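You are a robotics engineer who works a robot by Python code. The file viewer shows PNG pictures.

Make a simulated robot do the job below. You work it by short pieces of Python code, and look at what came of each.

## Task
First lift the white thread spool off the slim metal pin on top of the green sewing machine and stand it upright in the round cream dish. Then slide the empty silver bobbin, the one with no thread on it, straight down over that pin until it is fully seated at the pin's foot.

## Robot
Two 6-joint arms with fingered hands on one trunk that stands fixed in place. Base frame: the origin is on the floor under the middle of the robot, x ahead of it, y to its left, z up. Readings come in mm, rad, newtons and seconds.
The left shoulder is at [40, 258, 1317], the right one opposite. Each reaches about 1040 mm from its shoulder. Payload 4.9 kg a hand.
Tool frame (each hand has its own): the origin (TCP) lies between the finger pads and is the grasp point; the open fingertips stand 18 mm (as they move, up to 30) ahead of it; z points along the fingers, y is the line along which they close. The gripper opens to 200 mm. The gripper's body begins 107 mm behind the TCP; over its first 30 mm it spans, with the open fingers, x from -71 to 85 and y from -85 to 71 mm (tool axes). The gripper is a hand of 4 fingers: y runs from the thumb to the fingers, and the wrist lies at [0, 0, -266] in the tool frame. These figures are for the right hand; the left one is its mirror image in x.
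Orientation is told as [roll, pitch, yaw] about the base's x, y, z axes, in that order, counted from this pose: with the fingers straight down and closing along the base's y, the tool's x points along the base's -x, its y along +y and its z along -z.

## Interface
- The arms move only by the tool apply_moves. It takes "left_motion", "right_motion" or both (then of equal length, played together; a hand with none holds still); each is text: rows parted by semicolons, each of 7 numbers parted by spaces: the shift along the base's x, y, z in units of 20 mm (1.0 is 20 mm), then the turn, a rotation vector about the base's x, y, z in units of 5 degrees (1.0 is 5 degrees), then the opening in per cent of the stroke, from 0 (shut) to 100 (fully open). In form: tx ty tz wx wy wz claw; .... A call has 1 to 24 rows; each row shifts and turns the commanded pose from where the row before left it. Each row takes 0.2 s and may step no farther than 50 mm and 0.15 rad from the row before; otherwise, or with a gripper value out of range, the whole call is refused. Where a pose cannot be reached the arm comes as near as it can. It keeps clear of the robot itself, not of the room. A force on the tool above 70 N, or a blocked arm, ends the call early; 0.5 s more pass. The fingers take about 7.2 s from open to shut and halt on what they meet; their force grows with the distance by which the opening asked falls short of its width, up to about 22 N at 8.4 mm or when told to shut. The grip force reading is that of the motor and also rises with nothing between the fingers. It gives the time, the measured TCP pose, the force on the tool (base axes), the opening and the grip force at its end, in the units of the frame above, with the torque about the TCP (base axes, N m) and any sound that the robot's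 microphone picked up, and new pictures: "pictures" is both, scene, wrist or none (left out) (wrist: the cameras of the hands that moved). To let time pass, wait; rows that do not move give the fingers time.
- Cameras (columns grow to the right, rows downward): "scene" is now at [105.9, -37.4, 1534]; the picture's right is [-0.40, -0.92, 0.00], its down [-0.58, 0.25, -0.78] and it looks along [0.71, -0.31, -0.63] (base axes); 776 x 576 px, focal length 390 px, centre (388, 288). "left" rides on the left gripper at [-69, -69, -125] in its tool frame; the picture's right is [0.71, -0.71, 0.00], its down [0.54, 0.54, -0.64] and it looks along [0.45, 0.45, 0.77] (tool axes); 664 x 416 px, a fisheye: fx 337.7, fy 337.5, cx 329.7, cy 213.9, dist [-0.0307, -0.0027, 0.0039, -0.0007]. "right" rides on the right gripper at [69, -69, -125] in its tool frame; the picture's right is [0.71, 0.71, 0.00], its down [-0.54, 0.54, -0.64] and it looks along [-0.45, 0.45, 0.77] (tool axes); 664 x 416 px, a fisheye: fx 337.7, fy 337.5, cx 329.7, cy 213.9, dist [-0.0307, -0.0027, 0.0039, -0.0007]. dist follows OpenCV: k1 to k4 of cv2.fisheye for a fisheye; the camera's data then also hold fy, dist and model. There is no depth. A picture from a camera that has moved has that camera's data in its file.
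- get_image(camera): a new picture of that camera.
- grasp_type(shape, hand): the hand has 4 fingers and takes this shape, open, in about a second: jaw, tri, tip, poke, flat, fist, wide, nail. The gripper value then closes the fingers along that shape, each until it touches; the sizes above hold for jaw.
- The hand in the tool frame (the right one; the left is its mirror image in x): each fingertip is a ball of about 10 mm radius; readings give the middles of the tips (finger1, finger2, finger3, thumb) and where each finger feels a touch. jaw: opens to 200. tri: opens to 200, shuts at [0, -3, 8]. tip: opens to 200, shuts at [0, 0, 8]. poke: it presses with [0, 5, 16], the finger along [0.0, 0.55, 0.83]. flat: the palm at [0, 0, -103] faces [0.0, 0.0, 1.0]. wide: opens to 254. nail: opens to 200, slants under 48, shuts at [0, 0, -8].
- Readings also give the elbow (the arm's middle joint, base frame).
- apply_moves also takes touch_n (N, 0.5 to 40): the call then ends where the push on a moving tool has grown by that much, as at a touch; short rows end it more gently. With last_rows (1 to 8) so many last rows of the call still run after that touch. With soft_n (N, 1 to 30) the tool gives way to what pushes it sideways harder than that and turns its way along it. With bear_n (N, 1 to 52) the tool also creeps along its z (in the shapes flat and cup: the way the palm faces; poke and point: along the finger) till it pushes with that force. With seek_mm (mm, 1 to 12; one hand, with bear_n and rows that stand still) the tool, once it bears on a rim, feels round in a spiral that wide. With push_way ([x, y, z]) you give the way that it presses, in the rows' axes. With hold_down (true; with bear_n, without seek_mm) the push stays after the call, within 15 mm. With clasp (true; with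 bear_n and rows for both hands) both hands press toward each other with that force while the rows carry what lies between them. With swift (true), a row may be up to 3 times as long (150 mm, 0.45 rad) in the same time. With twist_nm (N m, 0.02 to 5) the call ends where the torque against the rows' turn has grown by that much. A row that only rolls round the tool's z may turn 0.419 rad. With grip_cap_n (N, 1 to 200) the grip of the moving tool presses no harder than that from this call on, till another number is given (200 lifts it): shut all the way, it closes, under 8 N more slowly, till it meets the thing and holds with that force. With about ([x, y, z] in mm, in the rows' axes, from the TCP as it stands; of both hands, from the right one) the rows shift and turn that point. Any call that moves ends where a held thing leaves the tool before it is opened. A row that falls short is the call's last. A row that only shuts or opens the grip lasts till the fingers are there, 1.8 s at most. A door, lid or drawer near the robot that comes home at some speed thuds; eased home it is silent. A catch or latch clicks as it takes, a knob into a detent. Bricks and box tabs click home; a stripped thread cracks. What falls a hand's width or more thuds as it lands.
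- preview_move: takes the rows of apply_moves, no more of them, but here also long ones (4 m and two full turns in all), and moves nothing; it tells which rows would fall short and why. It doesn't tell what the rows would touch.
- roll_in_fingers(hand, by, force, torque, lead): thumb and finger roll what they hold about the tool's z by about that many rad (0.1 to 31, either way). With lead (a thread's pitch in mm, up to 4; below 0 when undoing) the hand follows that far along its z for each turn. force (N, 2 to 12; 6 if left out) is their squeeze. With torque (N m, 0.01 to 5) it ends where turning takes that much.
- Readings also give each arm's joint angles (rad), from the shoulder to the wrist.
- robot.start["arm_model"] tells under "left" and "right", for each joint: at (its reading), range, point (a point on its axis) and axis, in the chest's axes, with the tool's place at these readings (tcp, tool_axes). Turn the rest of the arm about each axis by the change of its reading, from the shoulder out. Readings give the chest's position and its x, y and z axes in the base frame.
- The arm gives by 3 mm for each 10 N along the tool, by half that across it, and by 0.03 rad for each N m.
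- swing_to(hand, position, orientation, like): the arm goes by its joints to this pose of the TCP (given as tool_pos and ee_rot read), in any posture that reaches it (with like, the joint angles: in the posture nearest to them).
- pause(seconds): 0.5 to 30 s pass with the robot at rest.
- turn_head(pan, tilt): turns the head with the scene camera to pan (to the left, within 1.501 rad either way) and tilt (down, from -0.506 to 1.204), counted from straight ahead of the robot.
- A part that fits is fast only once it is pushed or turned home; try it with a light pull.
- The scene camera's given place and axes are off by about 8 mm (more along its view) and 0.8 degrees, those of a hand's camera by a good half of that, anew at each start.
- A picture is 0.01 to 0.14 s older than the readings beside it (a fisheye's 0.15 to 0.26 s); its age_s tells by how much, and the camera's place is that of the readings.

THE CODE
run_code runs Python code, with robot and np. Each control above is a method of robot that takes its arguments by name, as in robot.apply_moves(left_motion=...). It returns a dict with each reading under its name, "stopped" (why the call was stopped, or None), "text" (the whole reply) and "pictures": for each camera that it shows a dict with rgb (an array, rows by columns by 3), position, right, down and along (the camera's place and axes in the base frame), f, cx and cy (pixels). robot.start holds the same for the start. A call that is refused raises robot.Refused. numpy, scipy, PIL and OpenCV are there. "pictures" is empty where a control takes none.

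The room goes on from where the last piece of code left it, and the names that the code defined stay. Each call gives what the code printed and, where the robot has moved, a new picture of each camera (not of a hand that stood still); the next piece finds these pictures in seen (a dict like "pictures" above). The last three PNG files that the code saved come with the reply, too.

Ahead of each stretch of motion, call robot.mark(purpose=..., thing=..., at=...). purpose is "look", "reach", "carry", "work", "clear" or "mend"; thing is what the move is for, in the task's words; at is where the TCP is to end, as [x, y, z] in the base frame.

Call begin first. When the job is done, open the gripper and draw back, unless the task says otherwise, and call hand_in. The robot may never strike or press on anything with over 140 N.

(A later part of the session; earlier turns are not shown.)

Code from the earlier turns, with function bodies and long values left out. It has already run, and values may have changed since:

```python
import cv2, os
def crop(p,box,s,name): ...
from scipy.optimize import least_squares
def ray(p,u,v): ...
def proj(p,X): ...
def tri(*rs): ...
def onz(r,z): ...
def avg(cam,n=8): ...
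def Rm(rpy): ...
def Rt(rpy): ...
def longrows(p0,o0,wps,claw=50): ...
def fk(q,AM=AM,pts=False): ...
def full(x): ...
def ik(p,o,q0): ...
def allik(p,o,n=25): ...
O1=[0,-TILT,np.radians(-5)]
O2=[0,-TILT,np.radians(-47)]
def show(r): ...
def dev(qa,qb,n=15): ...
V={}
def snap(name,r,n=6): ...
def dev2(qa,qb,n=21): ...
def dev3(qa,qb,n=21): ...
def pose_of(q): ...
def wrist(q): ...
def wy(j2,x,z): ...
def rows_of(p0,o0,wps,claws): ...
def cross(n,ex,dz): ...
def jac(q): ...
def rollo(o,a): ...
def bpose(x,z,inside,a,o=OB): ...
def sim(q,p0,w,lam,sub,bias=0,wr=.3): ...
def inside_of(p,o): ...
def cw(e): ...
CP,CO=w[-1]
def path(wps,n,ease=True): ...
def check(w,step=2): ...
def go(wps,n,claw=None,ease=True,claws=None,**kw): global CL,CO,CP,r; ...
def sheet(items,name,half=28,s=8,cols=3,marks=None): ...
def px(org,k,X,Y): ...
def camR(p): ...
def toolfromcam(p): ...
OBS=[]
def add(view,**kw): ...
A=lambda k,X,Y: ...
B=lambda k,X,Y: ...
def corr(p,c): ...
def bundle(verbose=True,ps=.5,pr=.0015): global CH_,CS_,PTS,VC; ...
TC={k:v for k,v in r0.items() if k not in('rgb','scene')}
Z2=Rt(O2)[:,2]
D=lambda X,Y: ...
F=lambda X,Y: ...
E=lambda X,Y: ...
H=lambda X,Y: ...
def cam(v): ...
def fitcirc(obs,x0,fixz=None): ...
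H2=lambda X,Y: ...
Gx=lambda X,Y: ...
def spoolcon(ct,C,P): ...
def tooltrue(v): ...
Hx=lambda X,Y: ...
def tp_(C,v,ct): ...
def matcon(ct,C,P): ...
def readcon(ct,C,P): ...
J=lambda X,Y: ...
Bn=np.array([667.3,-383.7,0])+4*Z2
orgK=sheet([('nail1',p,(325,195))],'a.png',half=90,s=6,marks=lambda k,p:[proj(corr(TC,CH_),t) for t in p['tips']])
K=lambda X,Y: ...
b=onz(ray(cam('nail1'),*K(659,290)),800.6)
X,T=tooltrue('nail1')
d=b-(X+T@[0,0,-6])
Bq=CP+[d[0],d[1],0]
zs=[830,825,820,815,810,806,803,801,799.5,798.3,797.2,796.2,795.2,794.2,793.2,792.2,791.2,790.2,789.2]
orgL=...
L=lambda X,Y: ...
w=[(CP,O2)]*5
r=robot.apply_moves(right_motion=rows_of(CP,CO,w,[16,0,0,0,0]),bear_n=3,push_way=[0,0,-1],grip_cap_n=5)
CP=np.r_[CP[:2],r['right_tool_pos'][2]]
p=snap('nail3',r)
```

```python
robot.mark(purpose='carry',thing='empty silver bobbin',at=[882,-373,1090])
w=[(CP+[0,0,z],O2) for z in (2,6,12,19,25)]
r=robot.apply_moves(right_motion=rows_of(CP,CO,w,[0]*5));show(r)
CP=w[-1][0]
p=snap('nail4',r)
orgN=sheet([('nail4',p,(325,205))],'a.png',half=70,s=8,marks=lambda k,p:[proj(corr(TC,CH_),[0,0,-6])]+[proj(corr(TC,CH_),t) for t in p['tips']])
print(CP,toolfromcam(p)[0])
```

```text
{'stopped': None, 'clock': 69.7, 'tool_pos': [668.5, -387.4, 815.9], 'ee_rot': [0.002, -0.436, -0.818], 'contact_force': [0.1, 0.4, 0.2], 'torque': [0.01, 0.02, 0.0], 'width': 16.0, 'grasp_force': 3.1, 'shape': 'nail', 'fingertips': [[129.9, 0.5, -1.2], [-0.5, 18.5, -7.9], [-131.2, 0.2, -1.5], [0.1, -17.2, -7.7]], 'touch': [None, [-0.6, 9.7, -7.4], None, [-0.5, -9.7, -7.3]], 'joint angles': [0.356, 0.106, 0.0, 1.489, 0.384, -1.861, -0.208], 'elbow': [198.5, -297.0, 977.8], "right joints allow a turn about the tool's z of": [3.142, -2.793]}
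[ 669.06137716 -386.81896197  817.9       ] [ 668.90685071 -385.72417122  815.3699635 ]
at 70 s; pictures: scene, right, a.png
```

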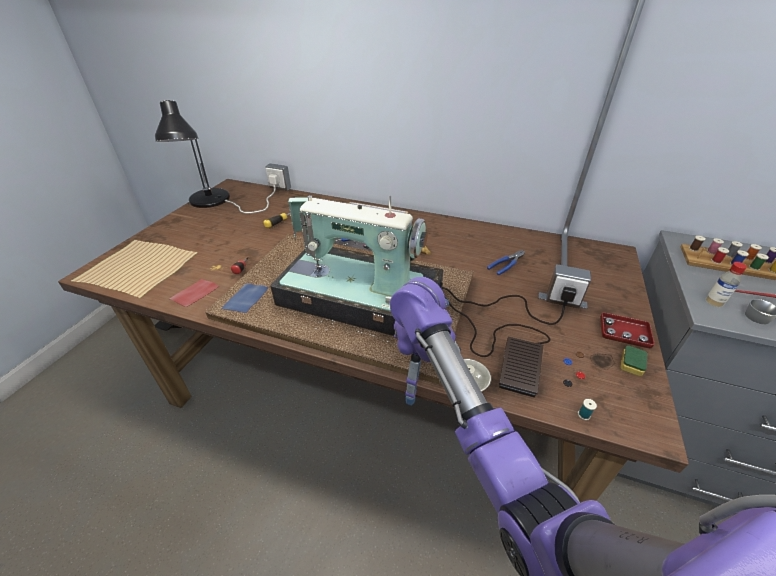

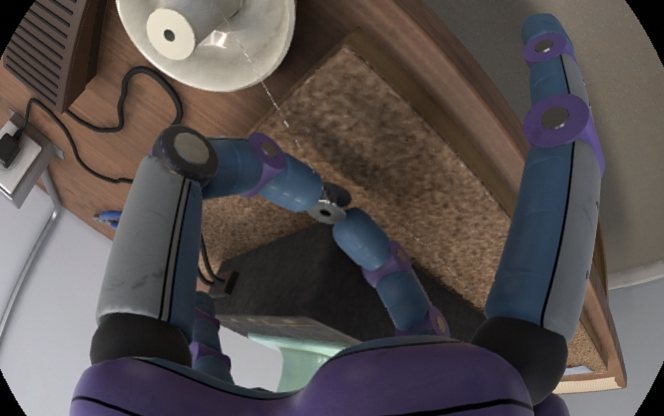

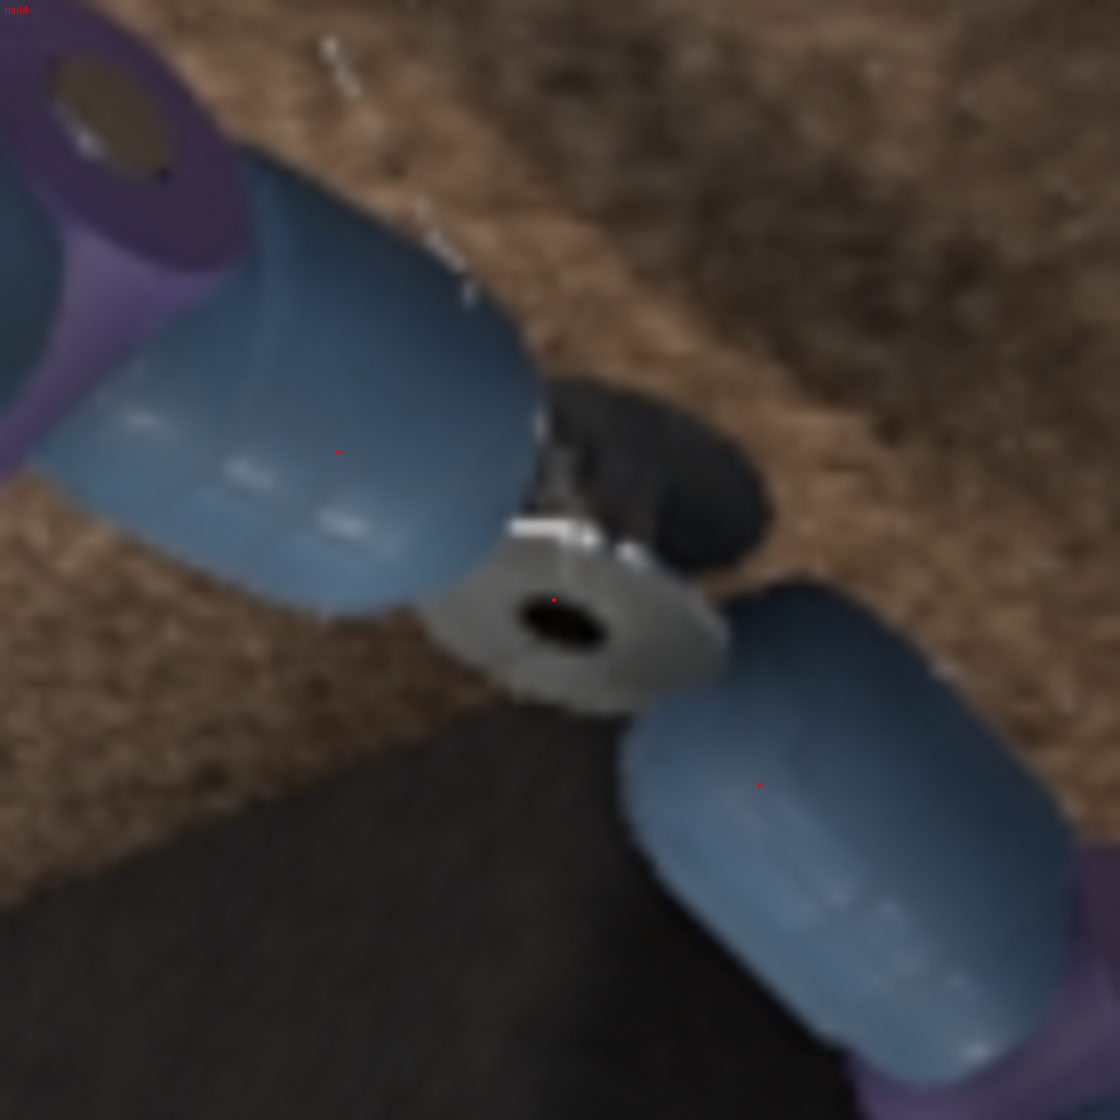

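```python
def holec(p,c=(325.4,212.6),h=7):
    g=p['rgb'].mean(2);x0,y0=int(c[0])-h,int(c[1])-h+2;a=g[y0:y0+2*h-3,x0:x0+2*h+1]
    wgt=np.clip((np.median(a)+a.min())/2-a,0,None);yy,xx=np.mgrid[:a.shape[0],:a.shape[1]]
    return np.array([x0+.5+(wgt*xx).sum()/wgt.sum(),y0+.5+(wgt*yy).sum()/wgt.sum()]).round(2)
r=robot.pause(seconds=2);show(r)
p=snap('nail5',r)
print([holec(V[k]) for k in('nail2','nail3','nail4','nail5')])
orgN2=sheet([(k,V[k],(327,206)) for k in ('nail4','nail5')],'a.png',half=35,s=10)
```

```text
{'stopped': None, 'clock': 71.7, 'tool_pos': [668.6, -387.3, 815.9], 'ee_rot': [0.002, -0.436, -0.818], 'contact_force': [0.4, -0.6, 0.8], 'mean force': [-0.09, 0.06, 0.05], 'torque': [-0.01, 0.01, 0.0], 'width': 16.0, 'grasp_force': 2.3, 'shape': 'nail', 'fingertips': [[130.8, -0.3, -1.8], [-0.5, 18.5, -7.9], [-131.9, 0.2, -1.9], [0.1, -17.2, -7.7]], 'touch': [None, [-0.9, 10.0, -7.2], None, [-1.4, -9.6, -7.0]], 'joint angles': [0.356, 0.105, 0.0, 1.489, 0.382, -1.861, -0.208], 'elbow': [200.1, -297.9, 981.4]}
[array([325.22, 212.05]), array([324.93, 214.18]), array([325.39, 213.06]), array([325.42, 213.05])]
at 72 s; pictures: scene, a.png
```

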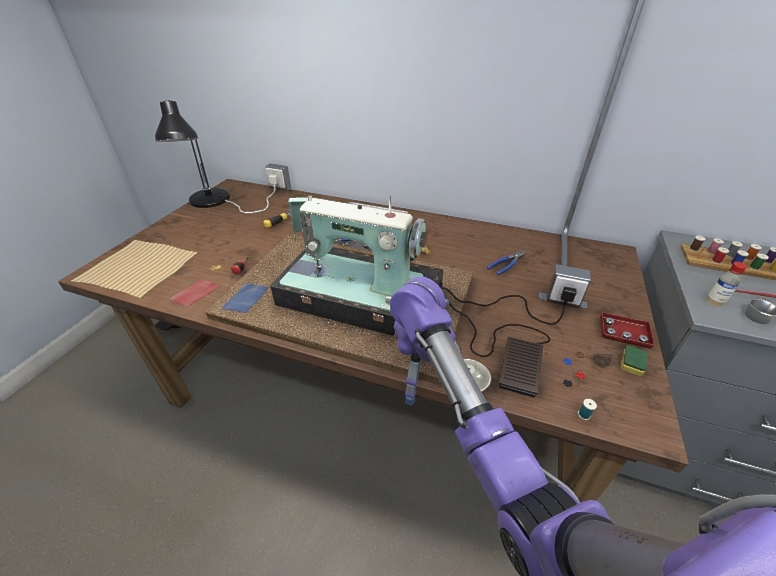

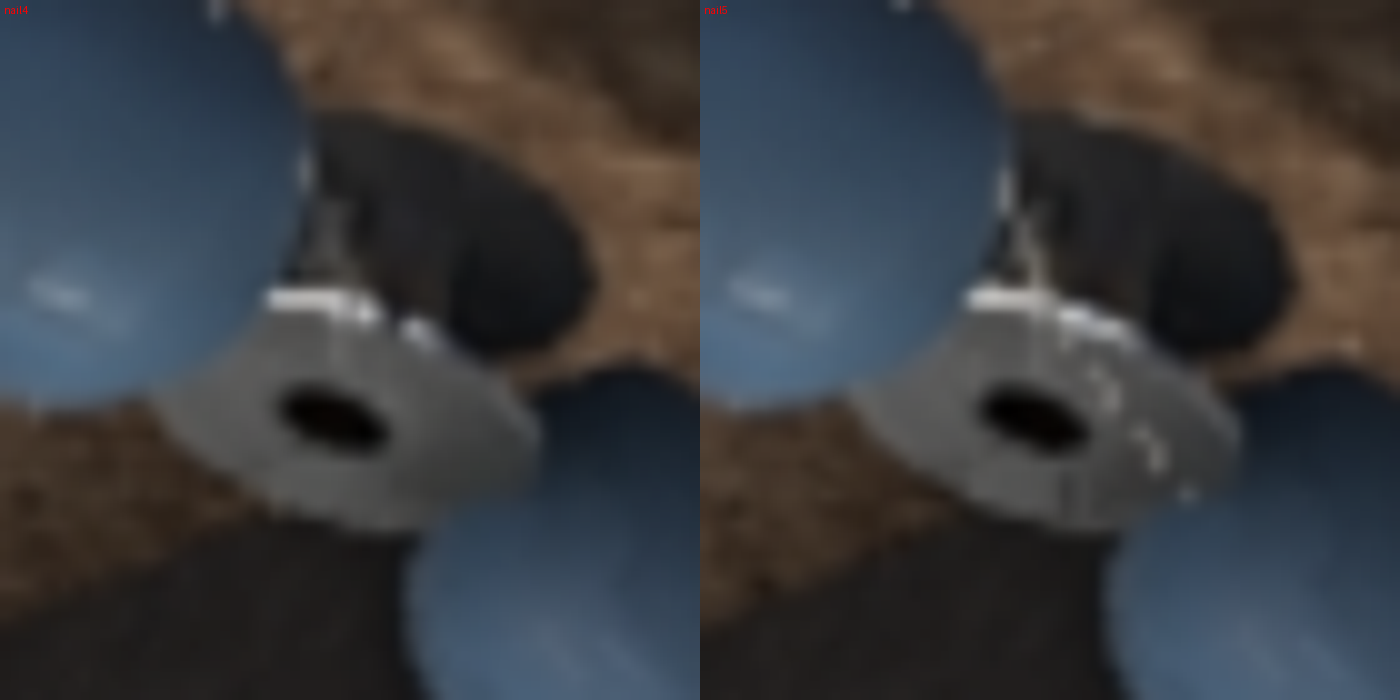

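```python
CP=np.array([668.7,-386.6,815.6])
HOV=np.array([881.2,-373.5,1155])
wps=[([672,-388,930],O2),([700,-392,1050],[0,-np.radians(27),np.radians(-42)]),([780,-384,1145],[0,-np.radians(27),np.radians(-22)]),(HOV,O1)]
w=path(wps,24);check(w)
print(robot.preview_move(right_motion=rows_of(CP,CO,w,[0]*24))['text'])
```

```text
[ 669. -387.  824.] [ 0.36  0.11  0.    1.51  0.4  -1.89 -0.2 ] 0.0 near [ 575. -286.  773.] far [ 756. -480.  896.]
[ 669. -387.  848.] [ 0.37  0.11  0.    1.55  0.44 -1.96 -0.17] 0.0 near [ 575. -286.  797.] far [ 756. -480.  920.]
[ 670. -387.  881.] [ 0.4   0.12  0.    1.59  0.5  -2.07 -0.13] 0.0 near [ 576. -287.  830.] far [ 757. -480.  954.]
[ 672. -388.  922.] [ 0.45  0.13  0.    1.63  0.59 -2.2  -0.08] 0.0 near [ 578. -287.  871.] far [ 758. -481.  995.]
[ 677. -389.  970.] [ 0.51  0.14  0.    1.67  0.68 -2.33 -0.04] 0.0 near [ 581. -292.  918.] far [ 766. -479. 1044.]
[ 690. -391. 1021.] [ 0.6   0.14  0.    1.67  0.76 -2.45 -0.02] 0.0 near [ 591. -298.  967.] far [ 781. -477. 1097.]
[ 709. -392. 1069.] [ 0.7   0.16  0.    1.63  0.85 -2.52 -0.05] 0.0 near [ 603. -307. 1013.] far [ 806. -469. 1146.]
[ 740. -388. 1117.] [ 0.83  0.17  0.    1.54  0.92 -2.53 -0.18] 0.0 near [ 623. -320. 1061.] far [ 848. -451. 1194.]
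[ 777. -384. 1144.] [ 0.94  0.17  0.    1.4   0.9  -2.43 -0.37] 0.0 near [ 652. -332. 1089.] far [ 892. -432. 1221.]
[ 812. -381. 1151.] [ 1.04  0.17  0.    1.23  0.86 -2.29 -0.58] 0.0 near [ 681. -344. 1097.] far [ 933. -415. 1226.]
[ 846. -377. 1154.] [ 1.14  0.16  0.    1.04  0.8  -2.15 -0.76] 0.0 near [ 711. -353. 1102.] far [ 970. -400. 1228.]
[ 872. -374. 1155.] [ 1.24  0.16  0.    0.85  0.74 -2.02 -0.9 ] 0.0 near [ 736. -359. 1104.] far [ 998. -388. 1228.]
[ 881. -374. 1155.] [ 1.28  0.16  0.    0.77  0.71 -1.97 -0.96] 0.0 near [ 744. -362. 1104.] far [1008. -385. 1228.]
every row is in reach
right fingertips at the last pose, as now bent (base frame): [[762.0, -363.0, 1103.0], [879.0, -355.0, 1163.0], [999.0, -383.0, 1214.0], [876.0, -390.0, 1163.0]]
at 72 s; pictures: scene
```

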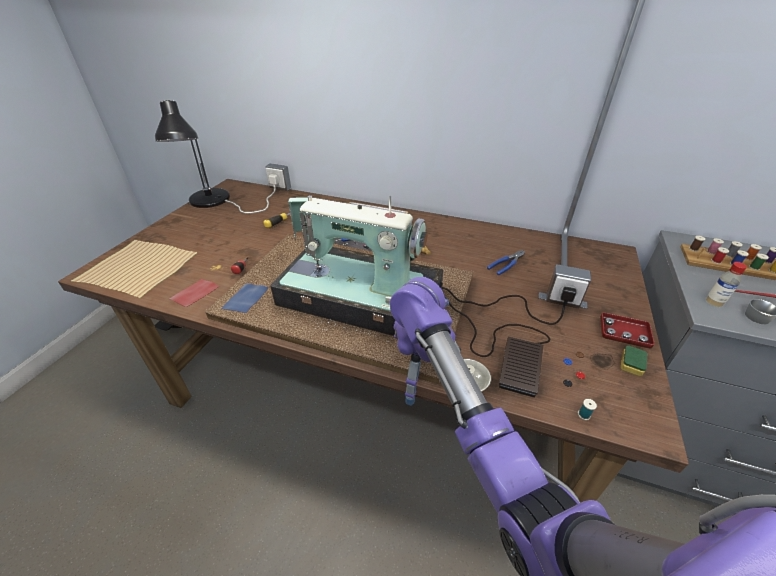

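```python
robot.mark(purpose='carry',thing='empty silver bobbin',at=[882,-373,1090])
go(wps,24,claw=0)
p=snap('hov',r,10);print(holec(p),CP,toolfromcam(p)[0])
orgO=sheet([('hov',p,(345,170))],'a.png',half=75,s=8,marks=lambda k,p:[proj(cam('hov'),PTS[n]) for n in('pintip','dot','blackknob','felt')])
crop(p['scene'],(365,170,420,225),16,'b.png')
```

```text
{'stopped': None, 'clock': 77.0, 'tool_pos': [881.2, -371.7, 1155.9], 'ee_rot': [-0.003, -0.44, -0.089], 'contact_force': [-0.1, 0.6, -0.4], 'torque': [0.05, -0.02, -0.04], 'width': 15.0, 'grasp_force': 3.0, 'shape': 'nail', 'fingertips': [[121.6, 0.1, 3.4], [-0.5, 18.5, -7.9], [-121.9, 0.3, 2.2], [0.1, -17.2, -7.7]], 'touch': [None, [-1.8, 10.0, -6.5], None, [-0.4, -10.0, -7.5]], 'joint angles': [1.285, 0.152, 0.0, 0.757, 0.703, -1.962, -0.963], 'elbow': [404.7, -311.7, 1242.4], "right joints allow a turn about the tool's z of": [3.84, -1.92]}
[324.72 212.42] [ 881.2 -373.5 1155. ] [ 881.1550644  -373.70925414 1155.03718252]
at 77 s; pictures: scene, right, a.png, b.png
```

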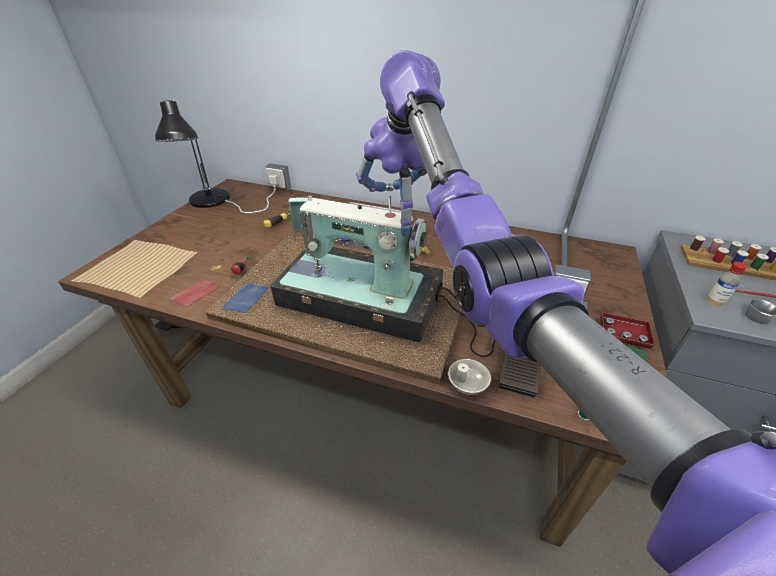

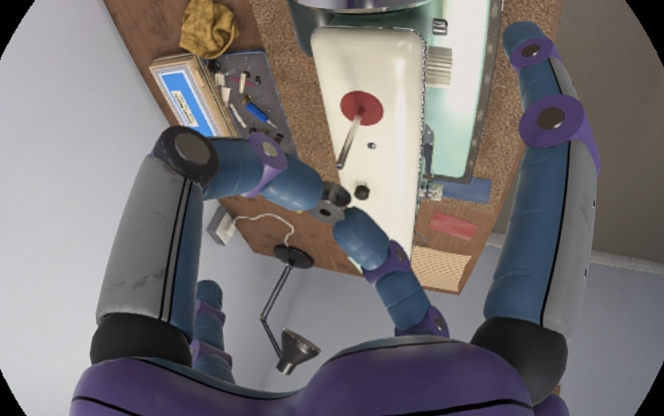

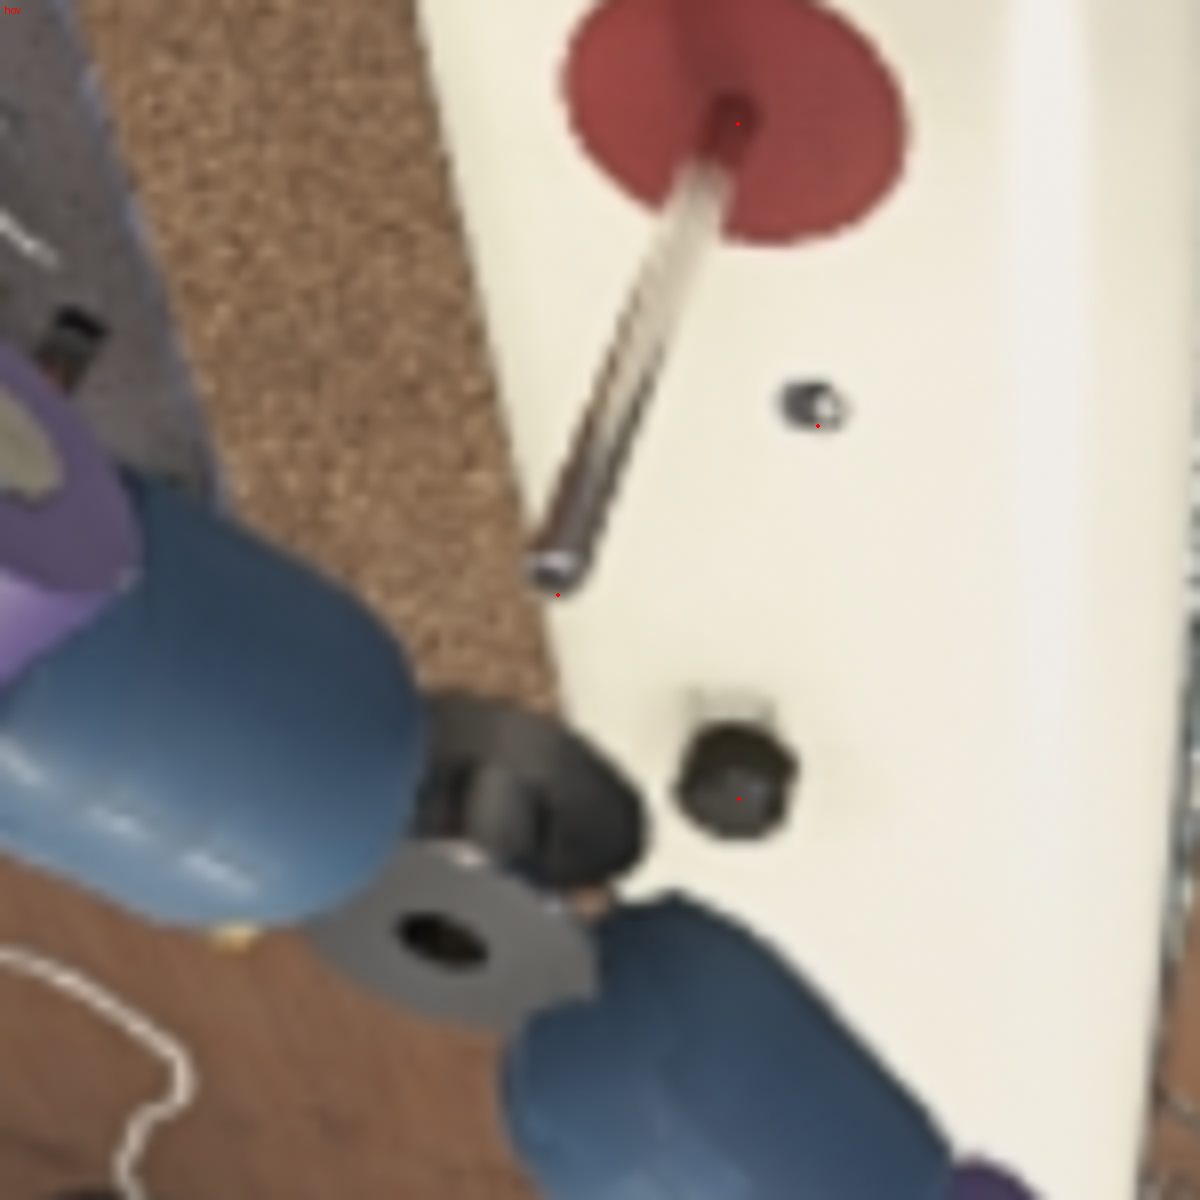

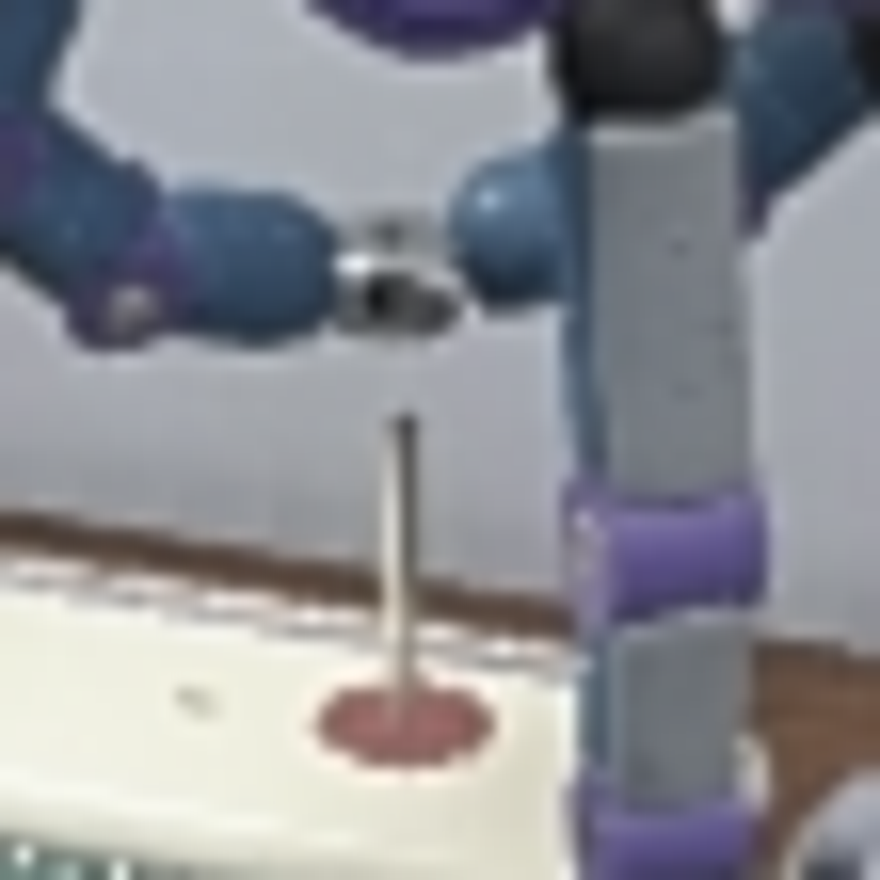

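```python
Ox=lambda X,Y:px(orgO,'hov',X,Y)
add('hov',pintip=Ox(559,569),dot=Ox(813,406),blackknob=Ox(736,780),felt=Ox(735,108))
sc=lambda X,Y:(365+X/16,170+Y/16)
OBS[:]=[o for o in OBS if not(o[0]=='sg' and o[1]=='pintip') and not(o[0]=='scene' and o[1]=='pintip')]
add('sg',pintip=D(357,703));add('scene',pintip=sc(402,420))
s=bundle(verbose=False,ps=.8,pr=.002);print(CH_.round(4),{k:PTS[k].round(1) for k in('pintip','felt','dot','spooltop')})
def fitbob(v,hole,top,bot,ymid=0.,R=10.1,h=10.6):
    c=cam(v);X,T=tooltrue(v)
    def f(x):
        n=np.array([x[3],x[4],1]);n/=np.linalg.norm(n);e=list((proj(c,x[:3])-hole)/.3)
        for pts,cc in((top,x[:3]),(bot,x[:3]-h*n)):
            a=np.cross(n,[0,1,0]);a/=np.linalg.norm(a);b=np.cross(n,a);th=np.linspace(0,2*np.pi,73)
            U=np.array([proj(c,cc+R*(np.cos(t)*a+np.sin(t)*b)) for t in th],np.float32)
            e+=[cv2.pointPolygonTest(U,(float(u[0]),float(u[1])),True)/.5 for u in pts]
        return e+[((T.T@(x[:3]-X))[1]-ymid)/.3]
    s=least_squares(f,np.r_[X+T@[-1,0,-7.3],0,0],diff_step=None,jac=lambda x:np.array([(np.array(f(x+d))-np.array(f(x-d)))/(2*d.max()) for d in np.diag([.05,.05,.05,.004,.004])]).T)
    x=s.x;n=np.array([x[3],x[4],1]);n/=np.linalg.norm(n)
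    print(v,'top',x[:3].round(1),'tool',(T.T@(x[:3]-X)).round(1),'tilt deg',np.degrees(x[3:]).round(1),'bottom',(x[:3]-11.2*n).round(1),'rms',np.std(s.fun).round(2),'tcp',X.round(1));return x[:3],n
N=lambda X,Y:px(orgN,'nail4',X,Y)
fitbob('nail2',holec(V['nail2']),[L(*a) for a in((398,560),(420,518),(480,505),(660,565),(722,645),(695,692),(620,703),(500,678),(430,620))],[L(*a) for a in((456,425),(490,378),(560,364),(680,400),(750,460),(768,510),(740,555))])
fitbob('nail4',holec(V['nail4']),[N(*a) for a in((425,615),(470,668),(540,702),(610,715),(728,635),(700,592))],[N(*a) for a in((570,376),(660,398),(740,450),(773,510),(750,560))])
bt,bn=fitbob('hov',holec(V['hov']),[Ox(*a) for a in((308,935),(350,985),(420,1018),(490,1033),(598,960),(585,925))],[Ox(*a) for a in((450,692),(540,712),(615,765),(648,825),(625,875))])
print('pin - bottom',(PTS['pintip']-(bt-11.2*bn)).round(1))
cs=cam('scene');print('scene px pred: top',(proj(cs,bt)-[365,170])*16,'bot',(proj(cs,bt-10.6*bn)-[365,170])*16,'pin',(proj(cs,PTS['pintip'])-[365,170])*16)
def circ(c,n,R=10.1):
    a=np.cross(n,[0,1,0]);a/=np.linalg.norm(a);b=np.cross(n,a);return [c+R*(np.cos(t)*a+np.sin(t)*b) for t in np.linspace(0,2*np.pi,30)]
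sheet([('hov',V['hov'],(330,195))],'a.png',half=40,s=14,marks=lambda k,p:[proj(cam('hov'),q) for q in circ(bt,bn)+circ(bt-10.6*bn,bn)+[PTS['pintip']+[0,0,z] for z in range(-10,30,2)]+[bt-11.2*bn]]);
```

```text
[ 1.6831e+00 -1.6790e-01 -7.0384e+00 -1.6000e-03  5.5000e-03  3.3000e-03] {'pintip': array([ 879.1, -373.1, 1133.4]), 'felt': array([ 878.5, -373.3, 1085. ]), 'dot': array([ 896.7, -347.7, 1086. ]), 'spooltop': array([ 877.6, -373.6, 1128.5])}
nail2 top [ 666.8 -383.6  799.6] tool [ 0.3  0.1 -7.2] tilt deg [ 0.1 -0.3] bottom [ 666.8 -383.5  788.4] rms 0.77 tcp [ 669.  -386.   793.2]
nail4 top [ 666.1 -382.5  822.8] tool [ 0.7  0.2 -8.5] tilt deg [-0.  1.] bottom [ 666.2 -382.7  811.6] rms 0.79 tcp [ 668.9 -385.7  815.4]
hov top [ 878.  -372.4 1163. ] tool [ 0.2  0.1 -7.7] tilt deg [ 0.2 -0.1] bottom [ 877.9 -372.4 1151.8] rms 0.81 tcp [ 881.4 -372.8 1156.1]
pin - bottom [  1.2  -0.7 -18.3]
scene px pred: top [398.60762468 234.33866771] bot [398.52847466 304.15440541] pin [399.86731636 421.72263413]
at 77 s; pictures: a.png
```

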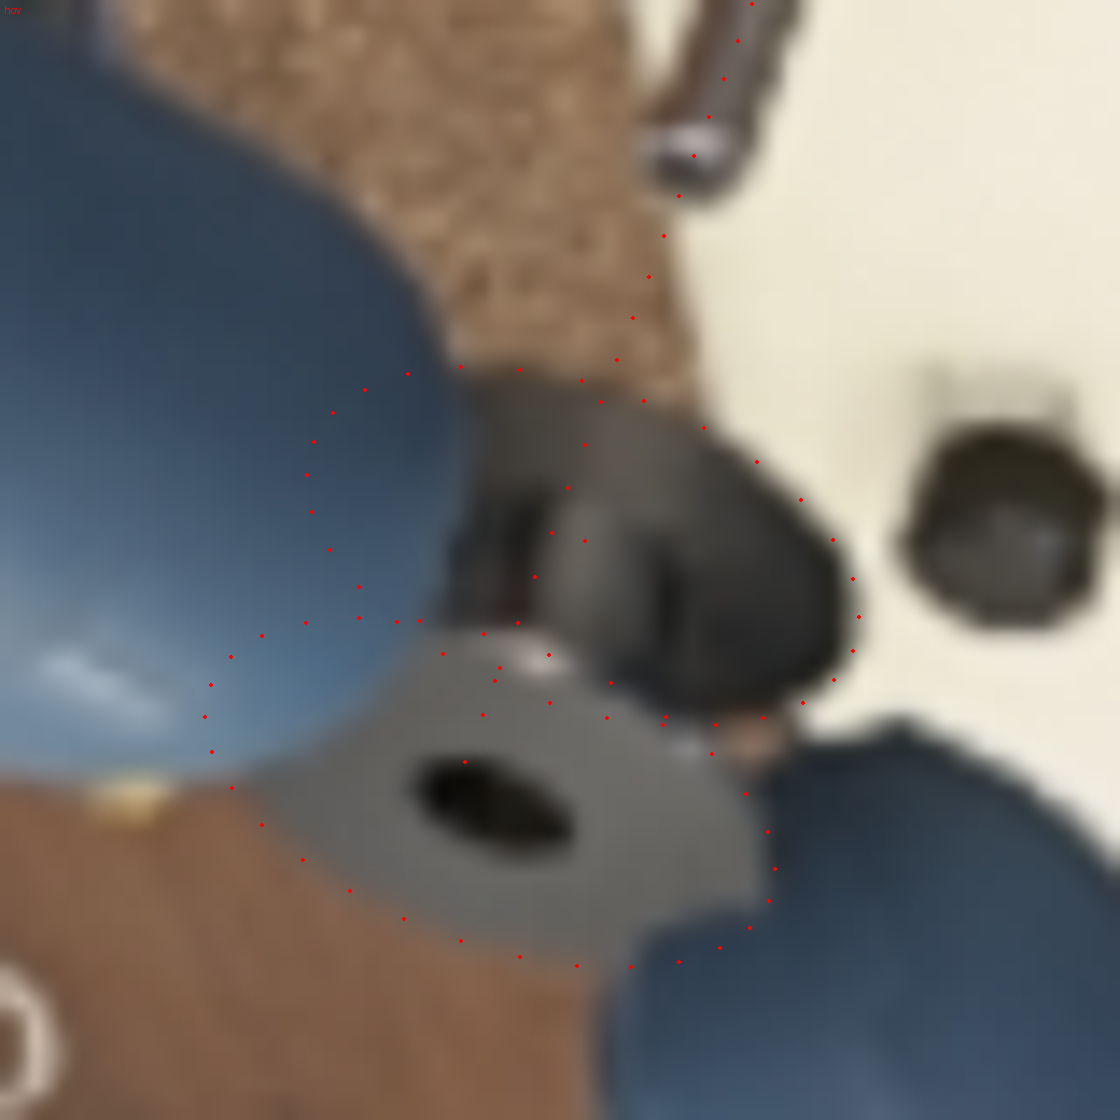

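```python
robot.mark(purpose='work',thing='empty silver bobbin onto the pin',at=[882,-374,1090])
go([(CP+[.6,-.8,-13.5],O1)],5,claw=0)
p=snap('hov2',r,10);print(holec(p),CP,toolfromcam(p)[0])
orgP=sheet([('hov2',p,(345,170))],'a.png',half=75,s=8)
crop(p['scene'],(375,180,405,210),30,'b.png')
```

```text
{'stopped': None, 'clock': 78.5, 'tool_pos': [881.4, -374.0, 1143.0], 'ee_rot': [-0.003, -0.441, -0.089], 'contact_force': [-0.5, 1.0, -0.3], 'torque': [-0.01, 0.02, 0.0], 'width': 15.2, 'grasp_force': 3.5, 'shape': 'nail', 'fingertips': [[131.0, 0.2, -2.1], [-0.2, 18.1, -6.7], [-131.0, 0.1, -2.0], [-0.4, -17.8, -8.2]], 'touch': [None, [-2.3, 10.0, -7.6], None, [-1.6, -10.0, -7.4]], 'joint angles': [1.26, 0.155, 0.0, 0.768, 0.696, -1.939, -0.974], 'elbow': [399.7, -316.8, 1234.9], "right joints allow a turn about the tool's z of": [3.84, -1.92]}
[324.52 212.15] [ 881.8 -374.3 1141.5] [ 881.99978387 -373.29239341 1142.06363678]
at 78 s; pictures: scene, right, a.png, b.png
```

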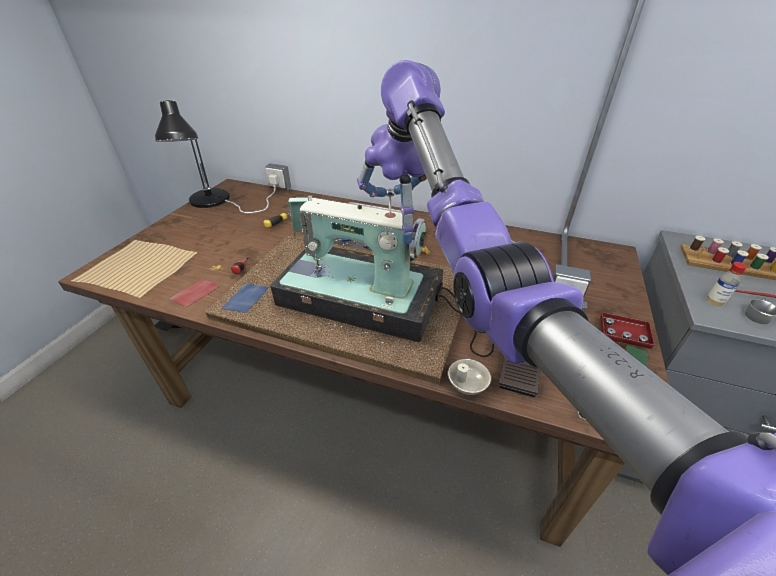

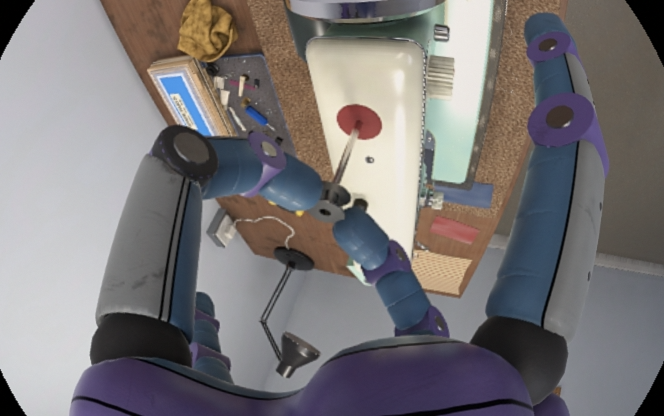

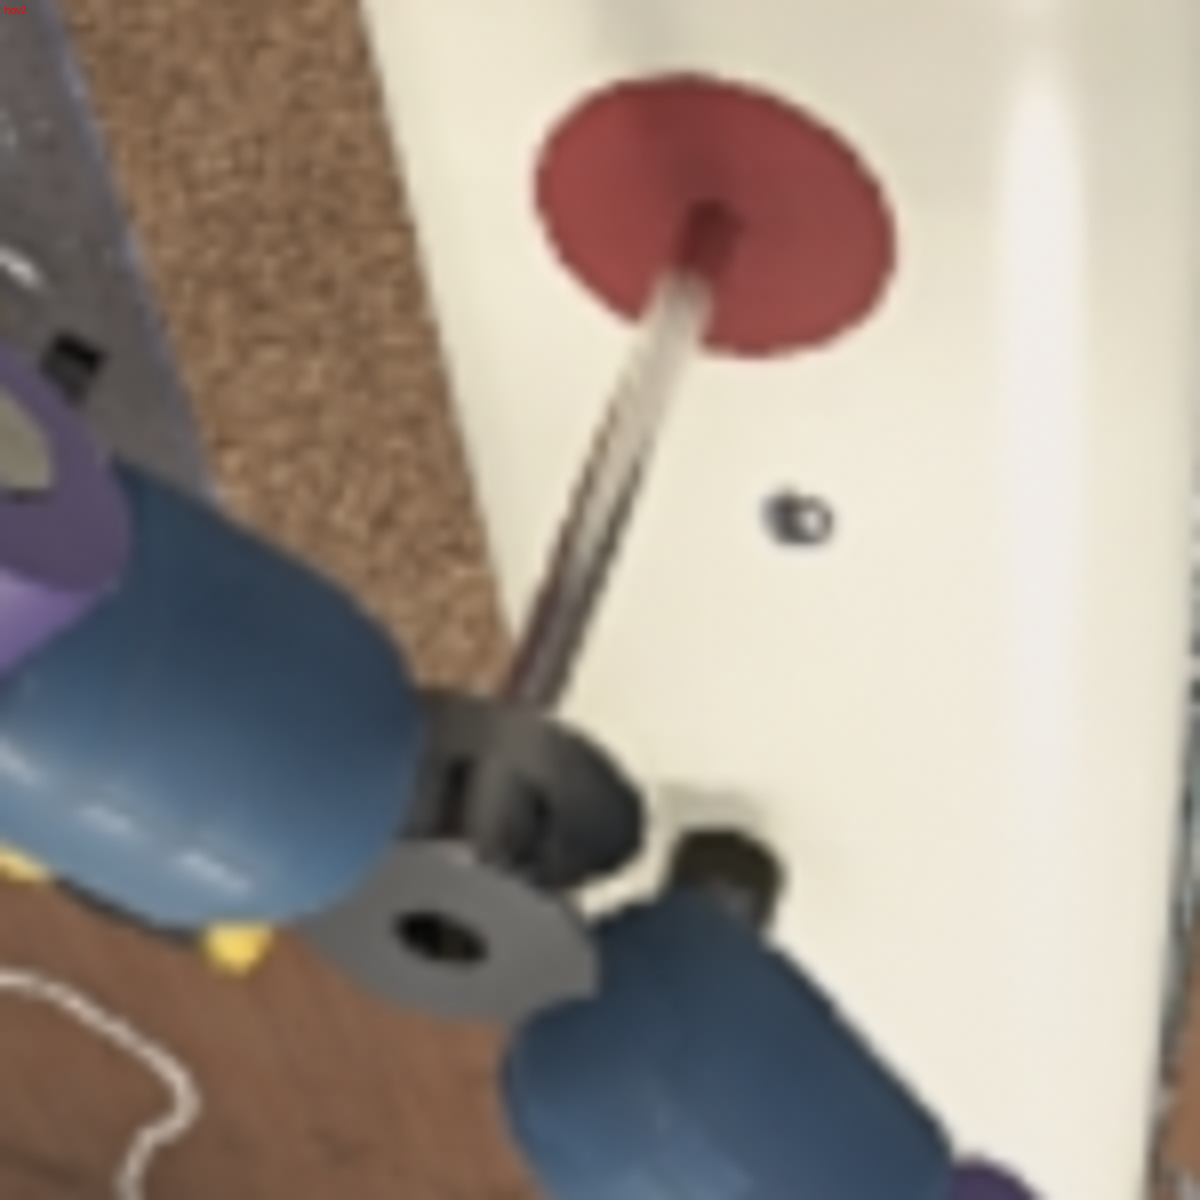

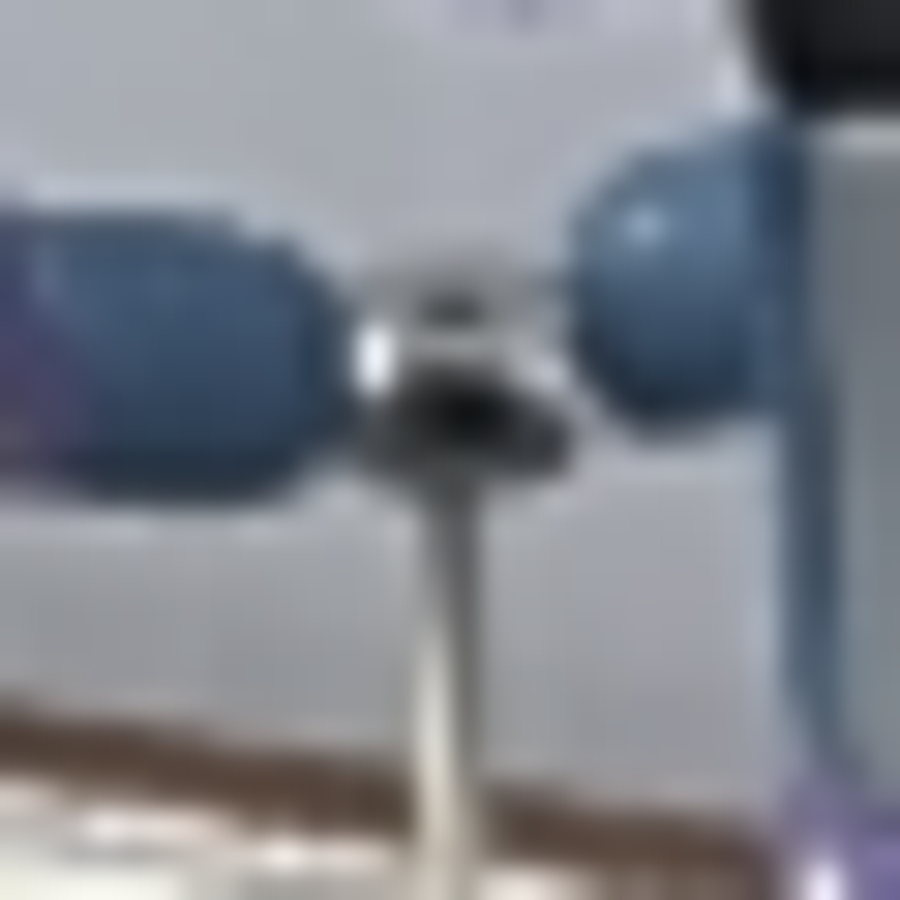

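```python
robot.mark(purpose='work',thing='empty silver bobbin onto the pin',at=[882,-374,1090])
go([(CP+[0,.15,-9],O1)],6,claw=0,ease=False,touch_n=2.5)
p=snap('ins',r,6);print(holec(p),CP,toolfromcam(p)[0])
orgQ=sheet([('ins',p,(345,170))],'a.png',half=75,s=8)
crop(p['scene'],(375,185,405,215),30,'b.png')
```

```text
{'stopped': None, 'clock': 80.3, 'tool_pos': [882.8, -374.4, 1134.2], 'ee_rot': [-0.004, -0.441, -0.089], 'contact_force': [-1.1, 0.8, 0.8], 'torque': [-0.01, 0.01, -0.02], 'width': 15.2, 'grasp_force': 3.3, 'shape': 'nail', 'fingertips': [[131.0, 0.2, -2.1], [-0.2, 18.1, -6.7], [-131.0, 0.1, -2.0], [-0.4, -17.8, -8.2]], 'touch': [None, [-0.5, 9.6, -6.5], None, [-1.0, -9.9, -6.6]], 'joint angles': [1.248, 0.155, 0.0, 0.768, 0.689, -1.925, -0.981], 'elbow': [399.0, -315.3, 1232.8], "right joints allow a turn about the tool's z of": [3.84, -1.92]}
[325.08 212.28] [ 881.8  -374.15 1132.5 ] [ 882.01203858 -374.58701328 1133.54582189]
at 80 s; pictures: scene, right, a.png, b.png
```

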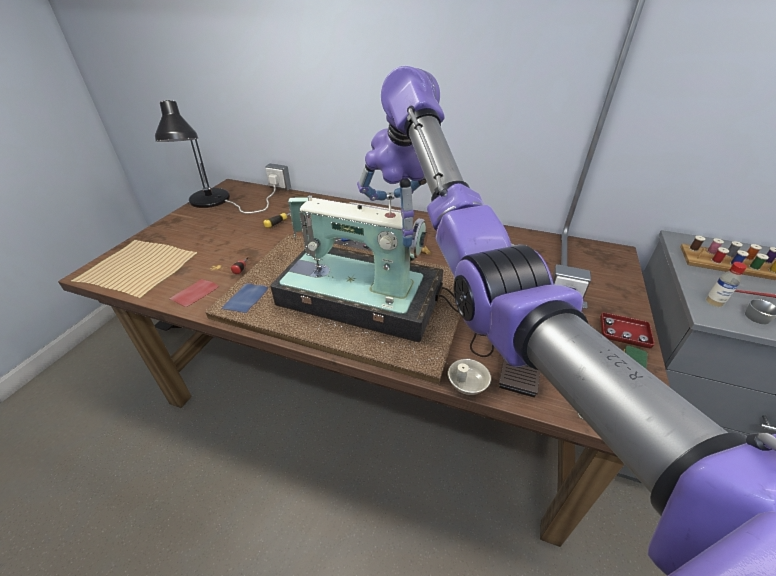

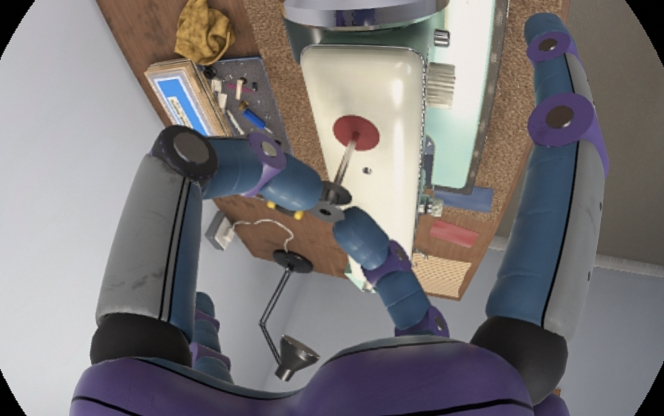

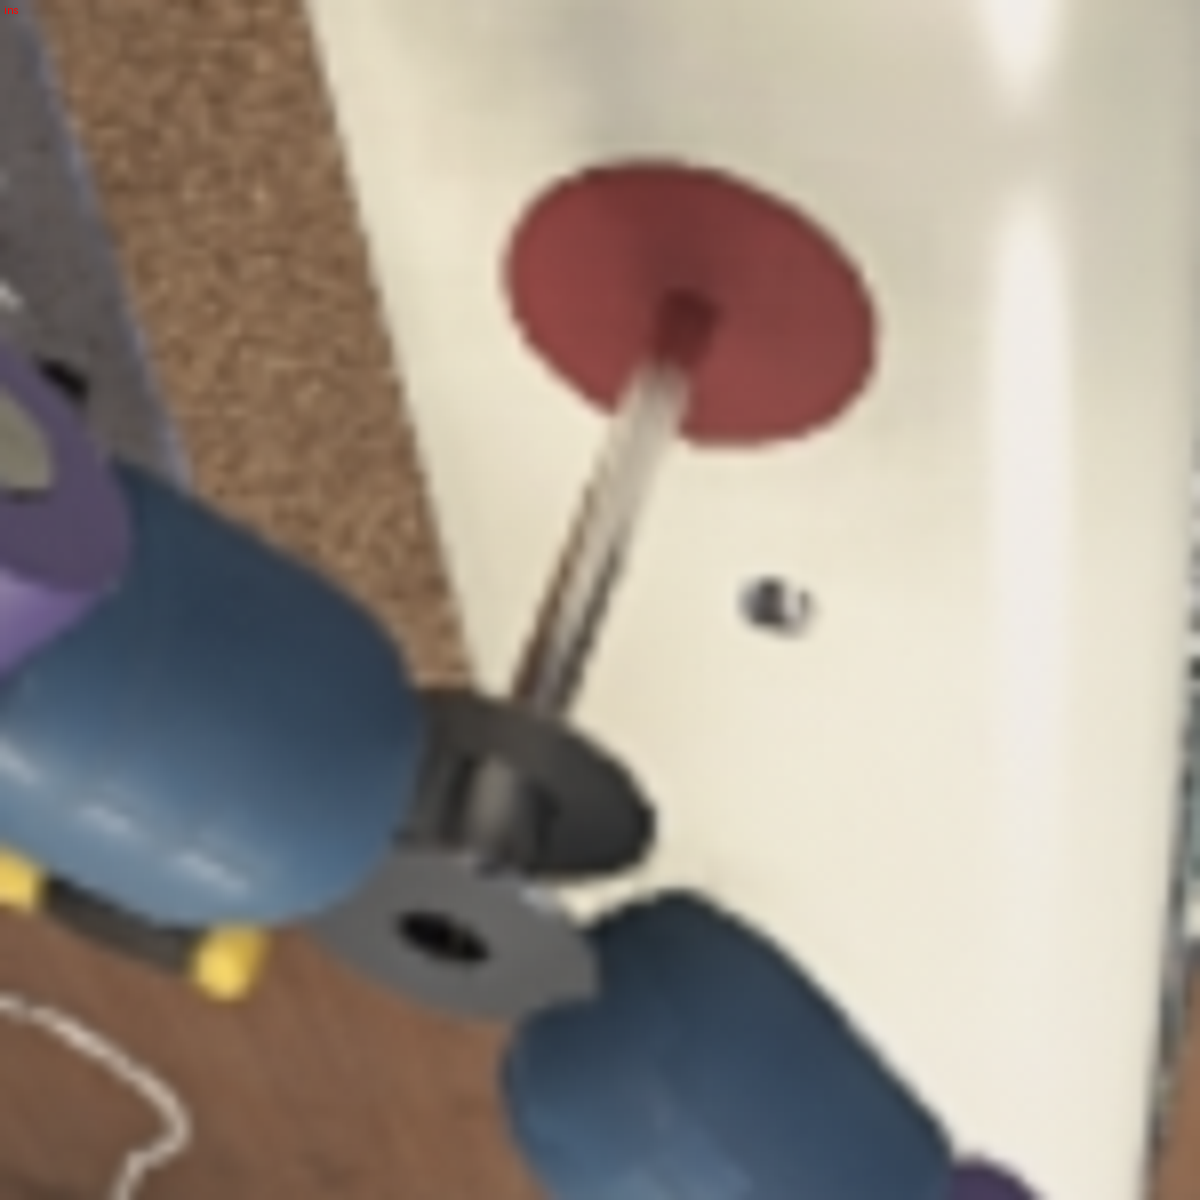

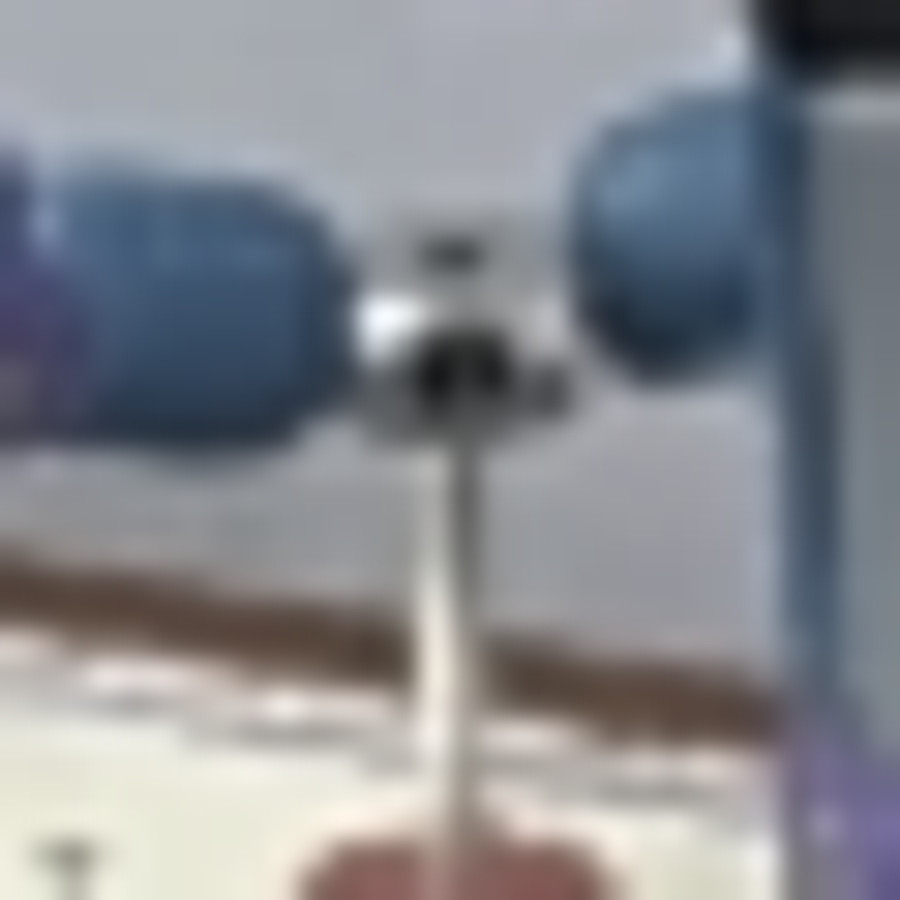

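```python
Q=lambda X,Y:px(orgQ,'ins',X,Y);Px=lambda X,Y:px(orgP,'hov2',X,Y)
add('ins',dot=Q(778,606),felt=Q(689,306));add('hov2',dot=Q(799,518),felt=Q(714,218))
s=bundle(verbose=False,ps=.8,pr=.002);print({k:PTS[k].round(1) for k in('pintip','felt','dot')})
bt,bn=fitbob('hov2',holec(V['hov2']),[Q(*a) for a in((308,935),(350,985),(420,1016),(490,1027),(598,960),(585,925))],[Q(*a) for a in((450,690),(545,714),(615,763),(645,825),(622,873))])
bt,bn=fitbob('ins',holec(V['ins']),[Q(*a) for a in((308,928),(350,972),(420,1008),(490,1025),(600,968),(585,935))],[Q(*a) for a in((450,686),(565,722),(625,768),(656,825),(628,868))])
```

```text
{'pintip': array([ 879. , -373.2, 1133.4]), 'felt': array([ 878.1, -373.4, 1085.3]), 'dot': array([ 896.4, -347.8, 1086. ])}
hov2 top [ 879.1 -373.3 1149.5] tool [ 0.1  0.1 -7.4] tilt deg [0.  0.5] bottom [ 879.1 -373.4 1138.3] rms 0.81 tcp [ 882.3 -373.7 1142.9]
ins top [ 878.3 -374.1 1140.8] tool [ 0.6 -0.1 -7.9] tilt deg [3.2 0.9] bottom [ 877.7 -374.2 1129.7] rms 0.7 tcp [ 882.2 -374.4 1133.9]
at 80 s; pictures: none, as the robot has not moved
```

```python
robot.mark(purpose='work',thing='empty silver bobbin onto the pin',at=[881,-374,1090])
dx=np.array([-1.0,.3])
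zs=[1131.3,1129.5,1127,1124,1120,1116,1112,1108,1104,1100,1097,1094.5,1092.8,1091.5,1090.5,1089.5,1088.5,1087.5,1086.5,1085.5]
w=[(np.r_[CP[:2]+dx*min(1,(i+1)/2),z],O1) for i,z in enumerate(zs)]
r=robot.apply_moves(right_motion=rows_of(CP,CO,w,[0]*len(w)),touch_n=2.5);show(r);print(r['text'].split('head pan')[1])
CP=np.r_[w[-1][0][:2],r['right_tool_pos'][2]] if r['stopped'] else w[-1][0]
p=snap('seat',r,6);print(CP,toolfromcam(p)[0])
orgR=sheet([('seat',p,(330,215))],'a.png',half=75,s=8)
crop(p['scene'],(370,190,410,230),24,'b.png')
```

```text
{'stopped': "stopped in row 20 (right hand): the force on the tool changed by as much as was asked; the commanded pose now lies on the row's line, as far along as the tool got", 'clock': 84.8, 'tool_pos': [880.1, -374.8, 1088.3], 'ee_rot': [-0.003, -0.441, -0.089], 'contact_force': [0.6, -0.5, 0.6], 'torque': [0.02, 0.0, -0.01], 'width': 16.2, 'grasp_force': 3.5, 'shape': 'nail', 'fingertips': [[131.0, 0.2, -2.1], [-1.0, 17.4, -7.9], [-131.0, 0.1, -2.0], [-0.4, -17.8, -8.2]], 'touch': [None, [-1.8, 10.7, -6.8], None, [-1.3, -10.2, -6.6]], 'joint angles': [1.171, 0.157, 0.0, 0.801, 0.668, -1.862, -1.009], 'elbow': [391.4, -318.0, 1201.4], "right joints allow a turn about the tool's z of": [4.014, -1.92]}
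, tilt: [-0.41, 0.684]
stops so far: 1
stopped in row 20 (right hand): the force on the tool changed by as much as was asked; the commanded pose now lies on the row's line, as far along as the tool got
[ 880.8  -373.85 1088.3 ] [ 880.17782154 -374.12755456 1089.46238969]
at 85 s; pictures: scene, right, a.png, b.png
```

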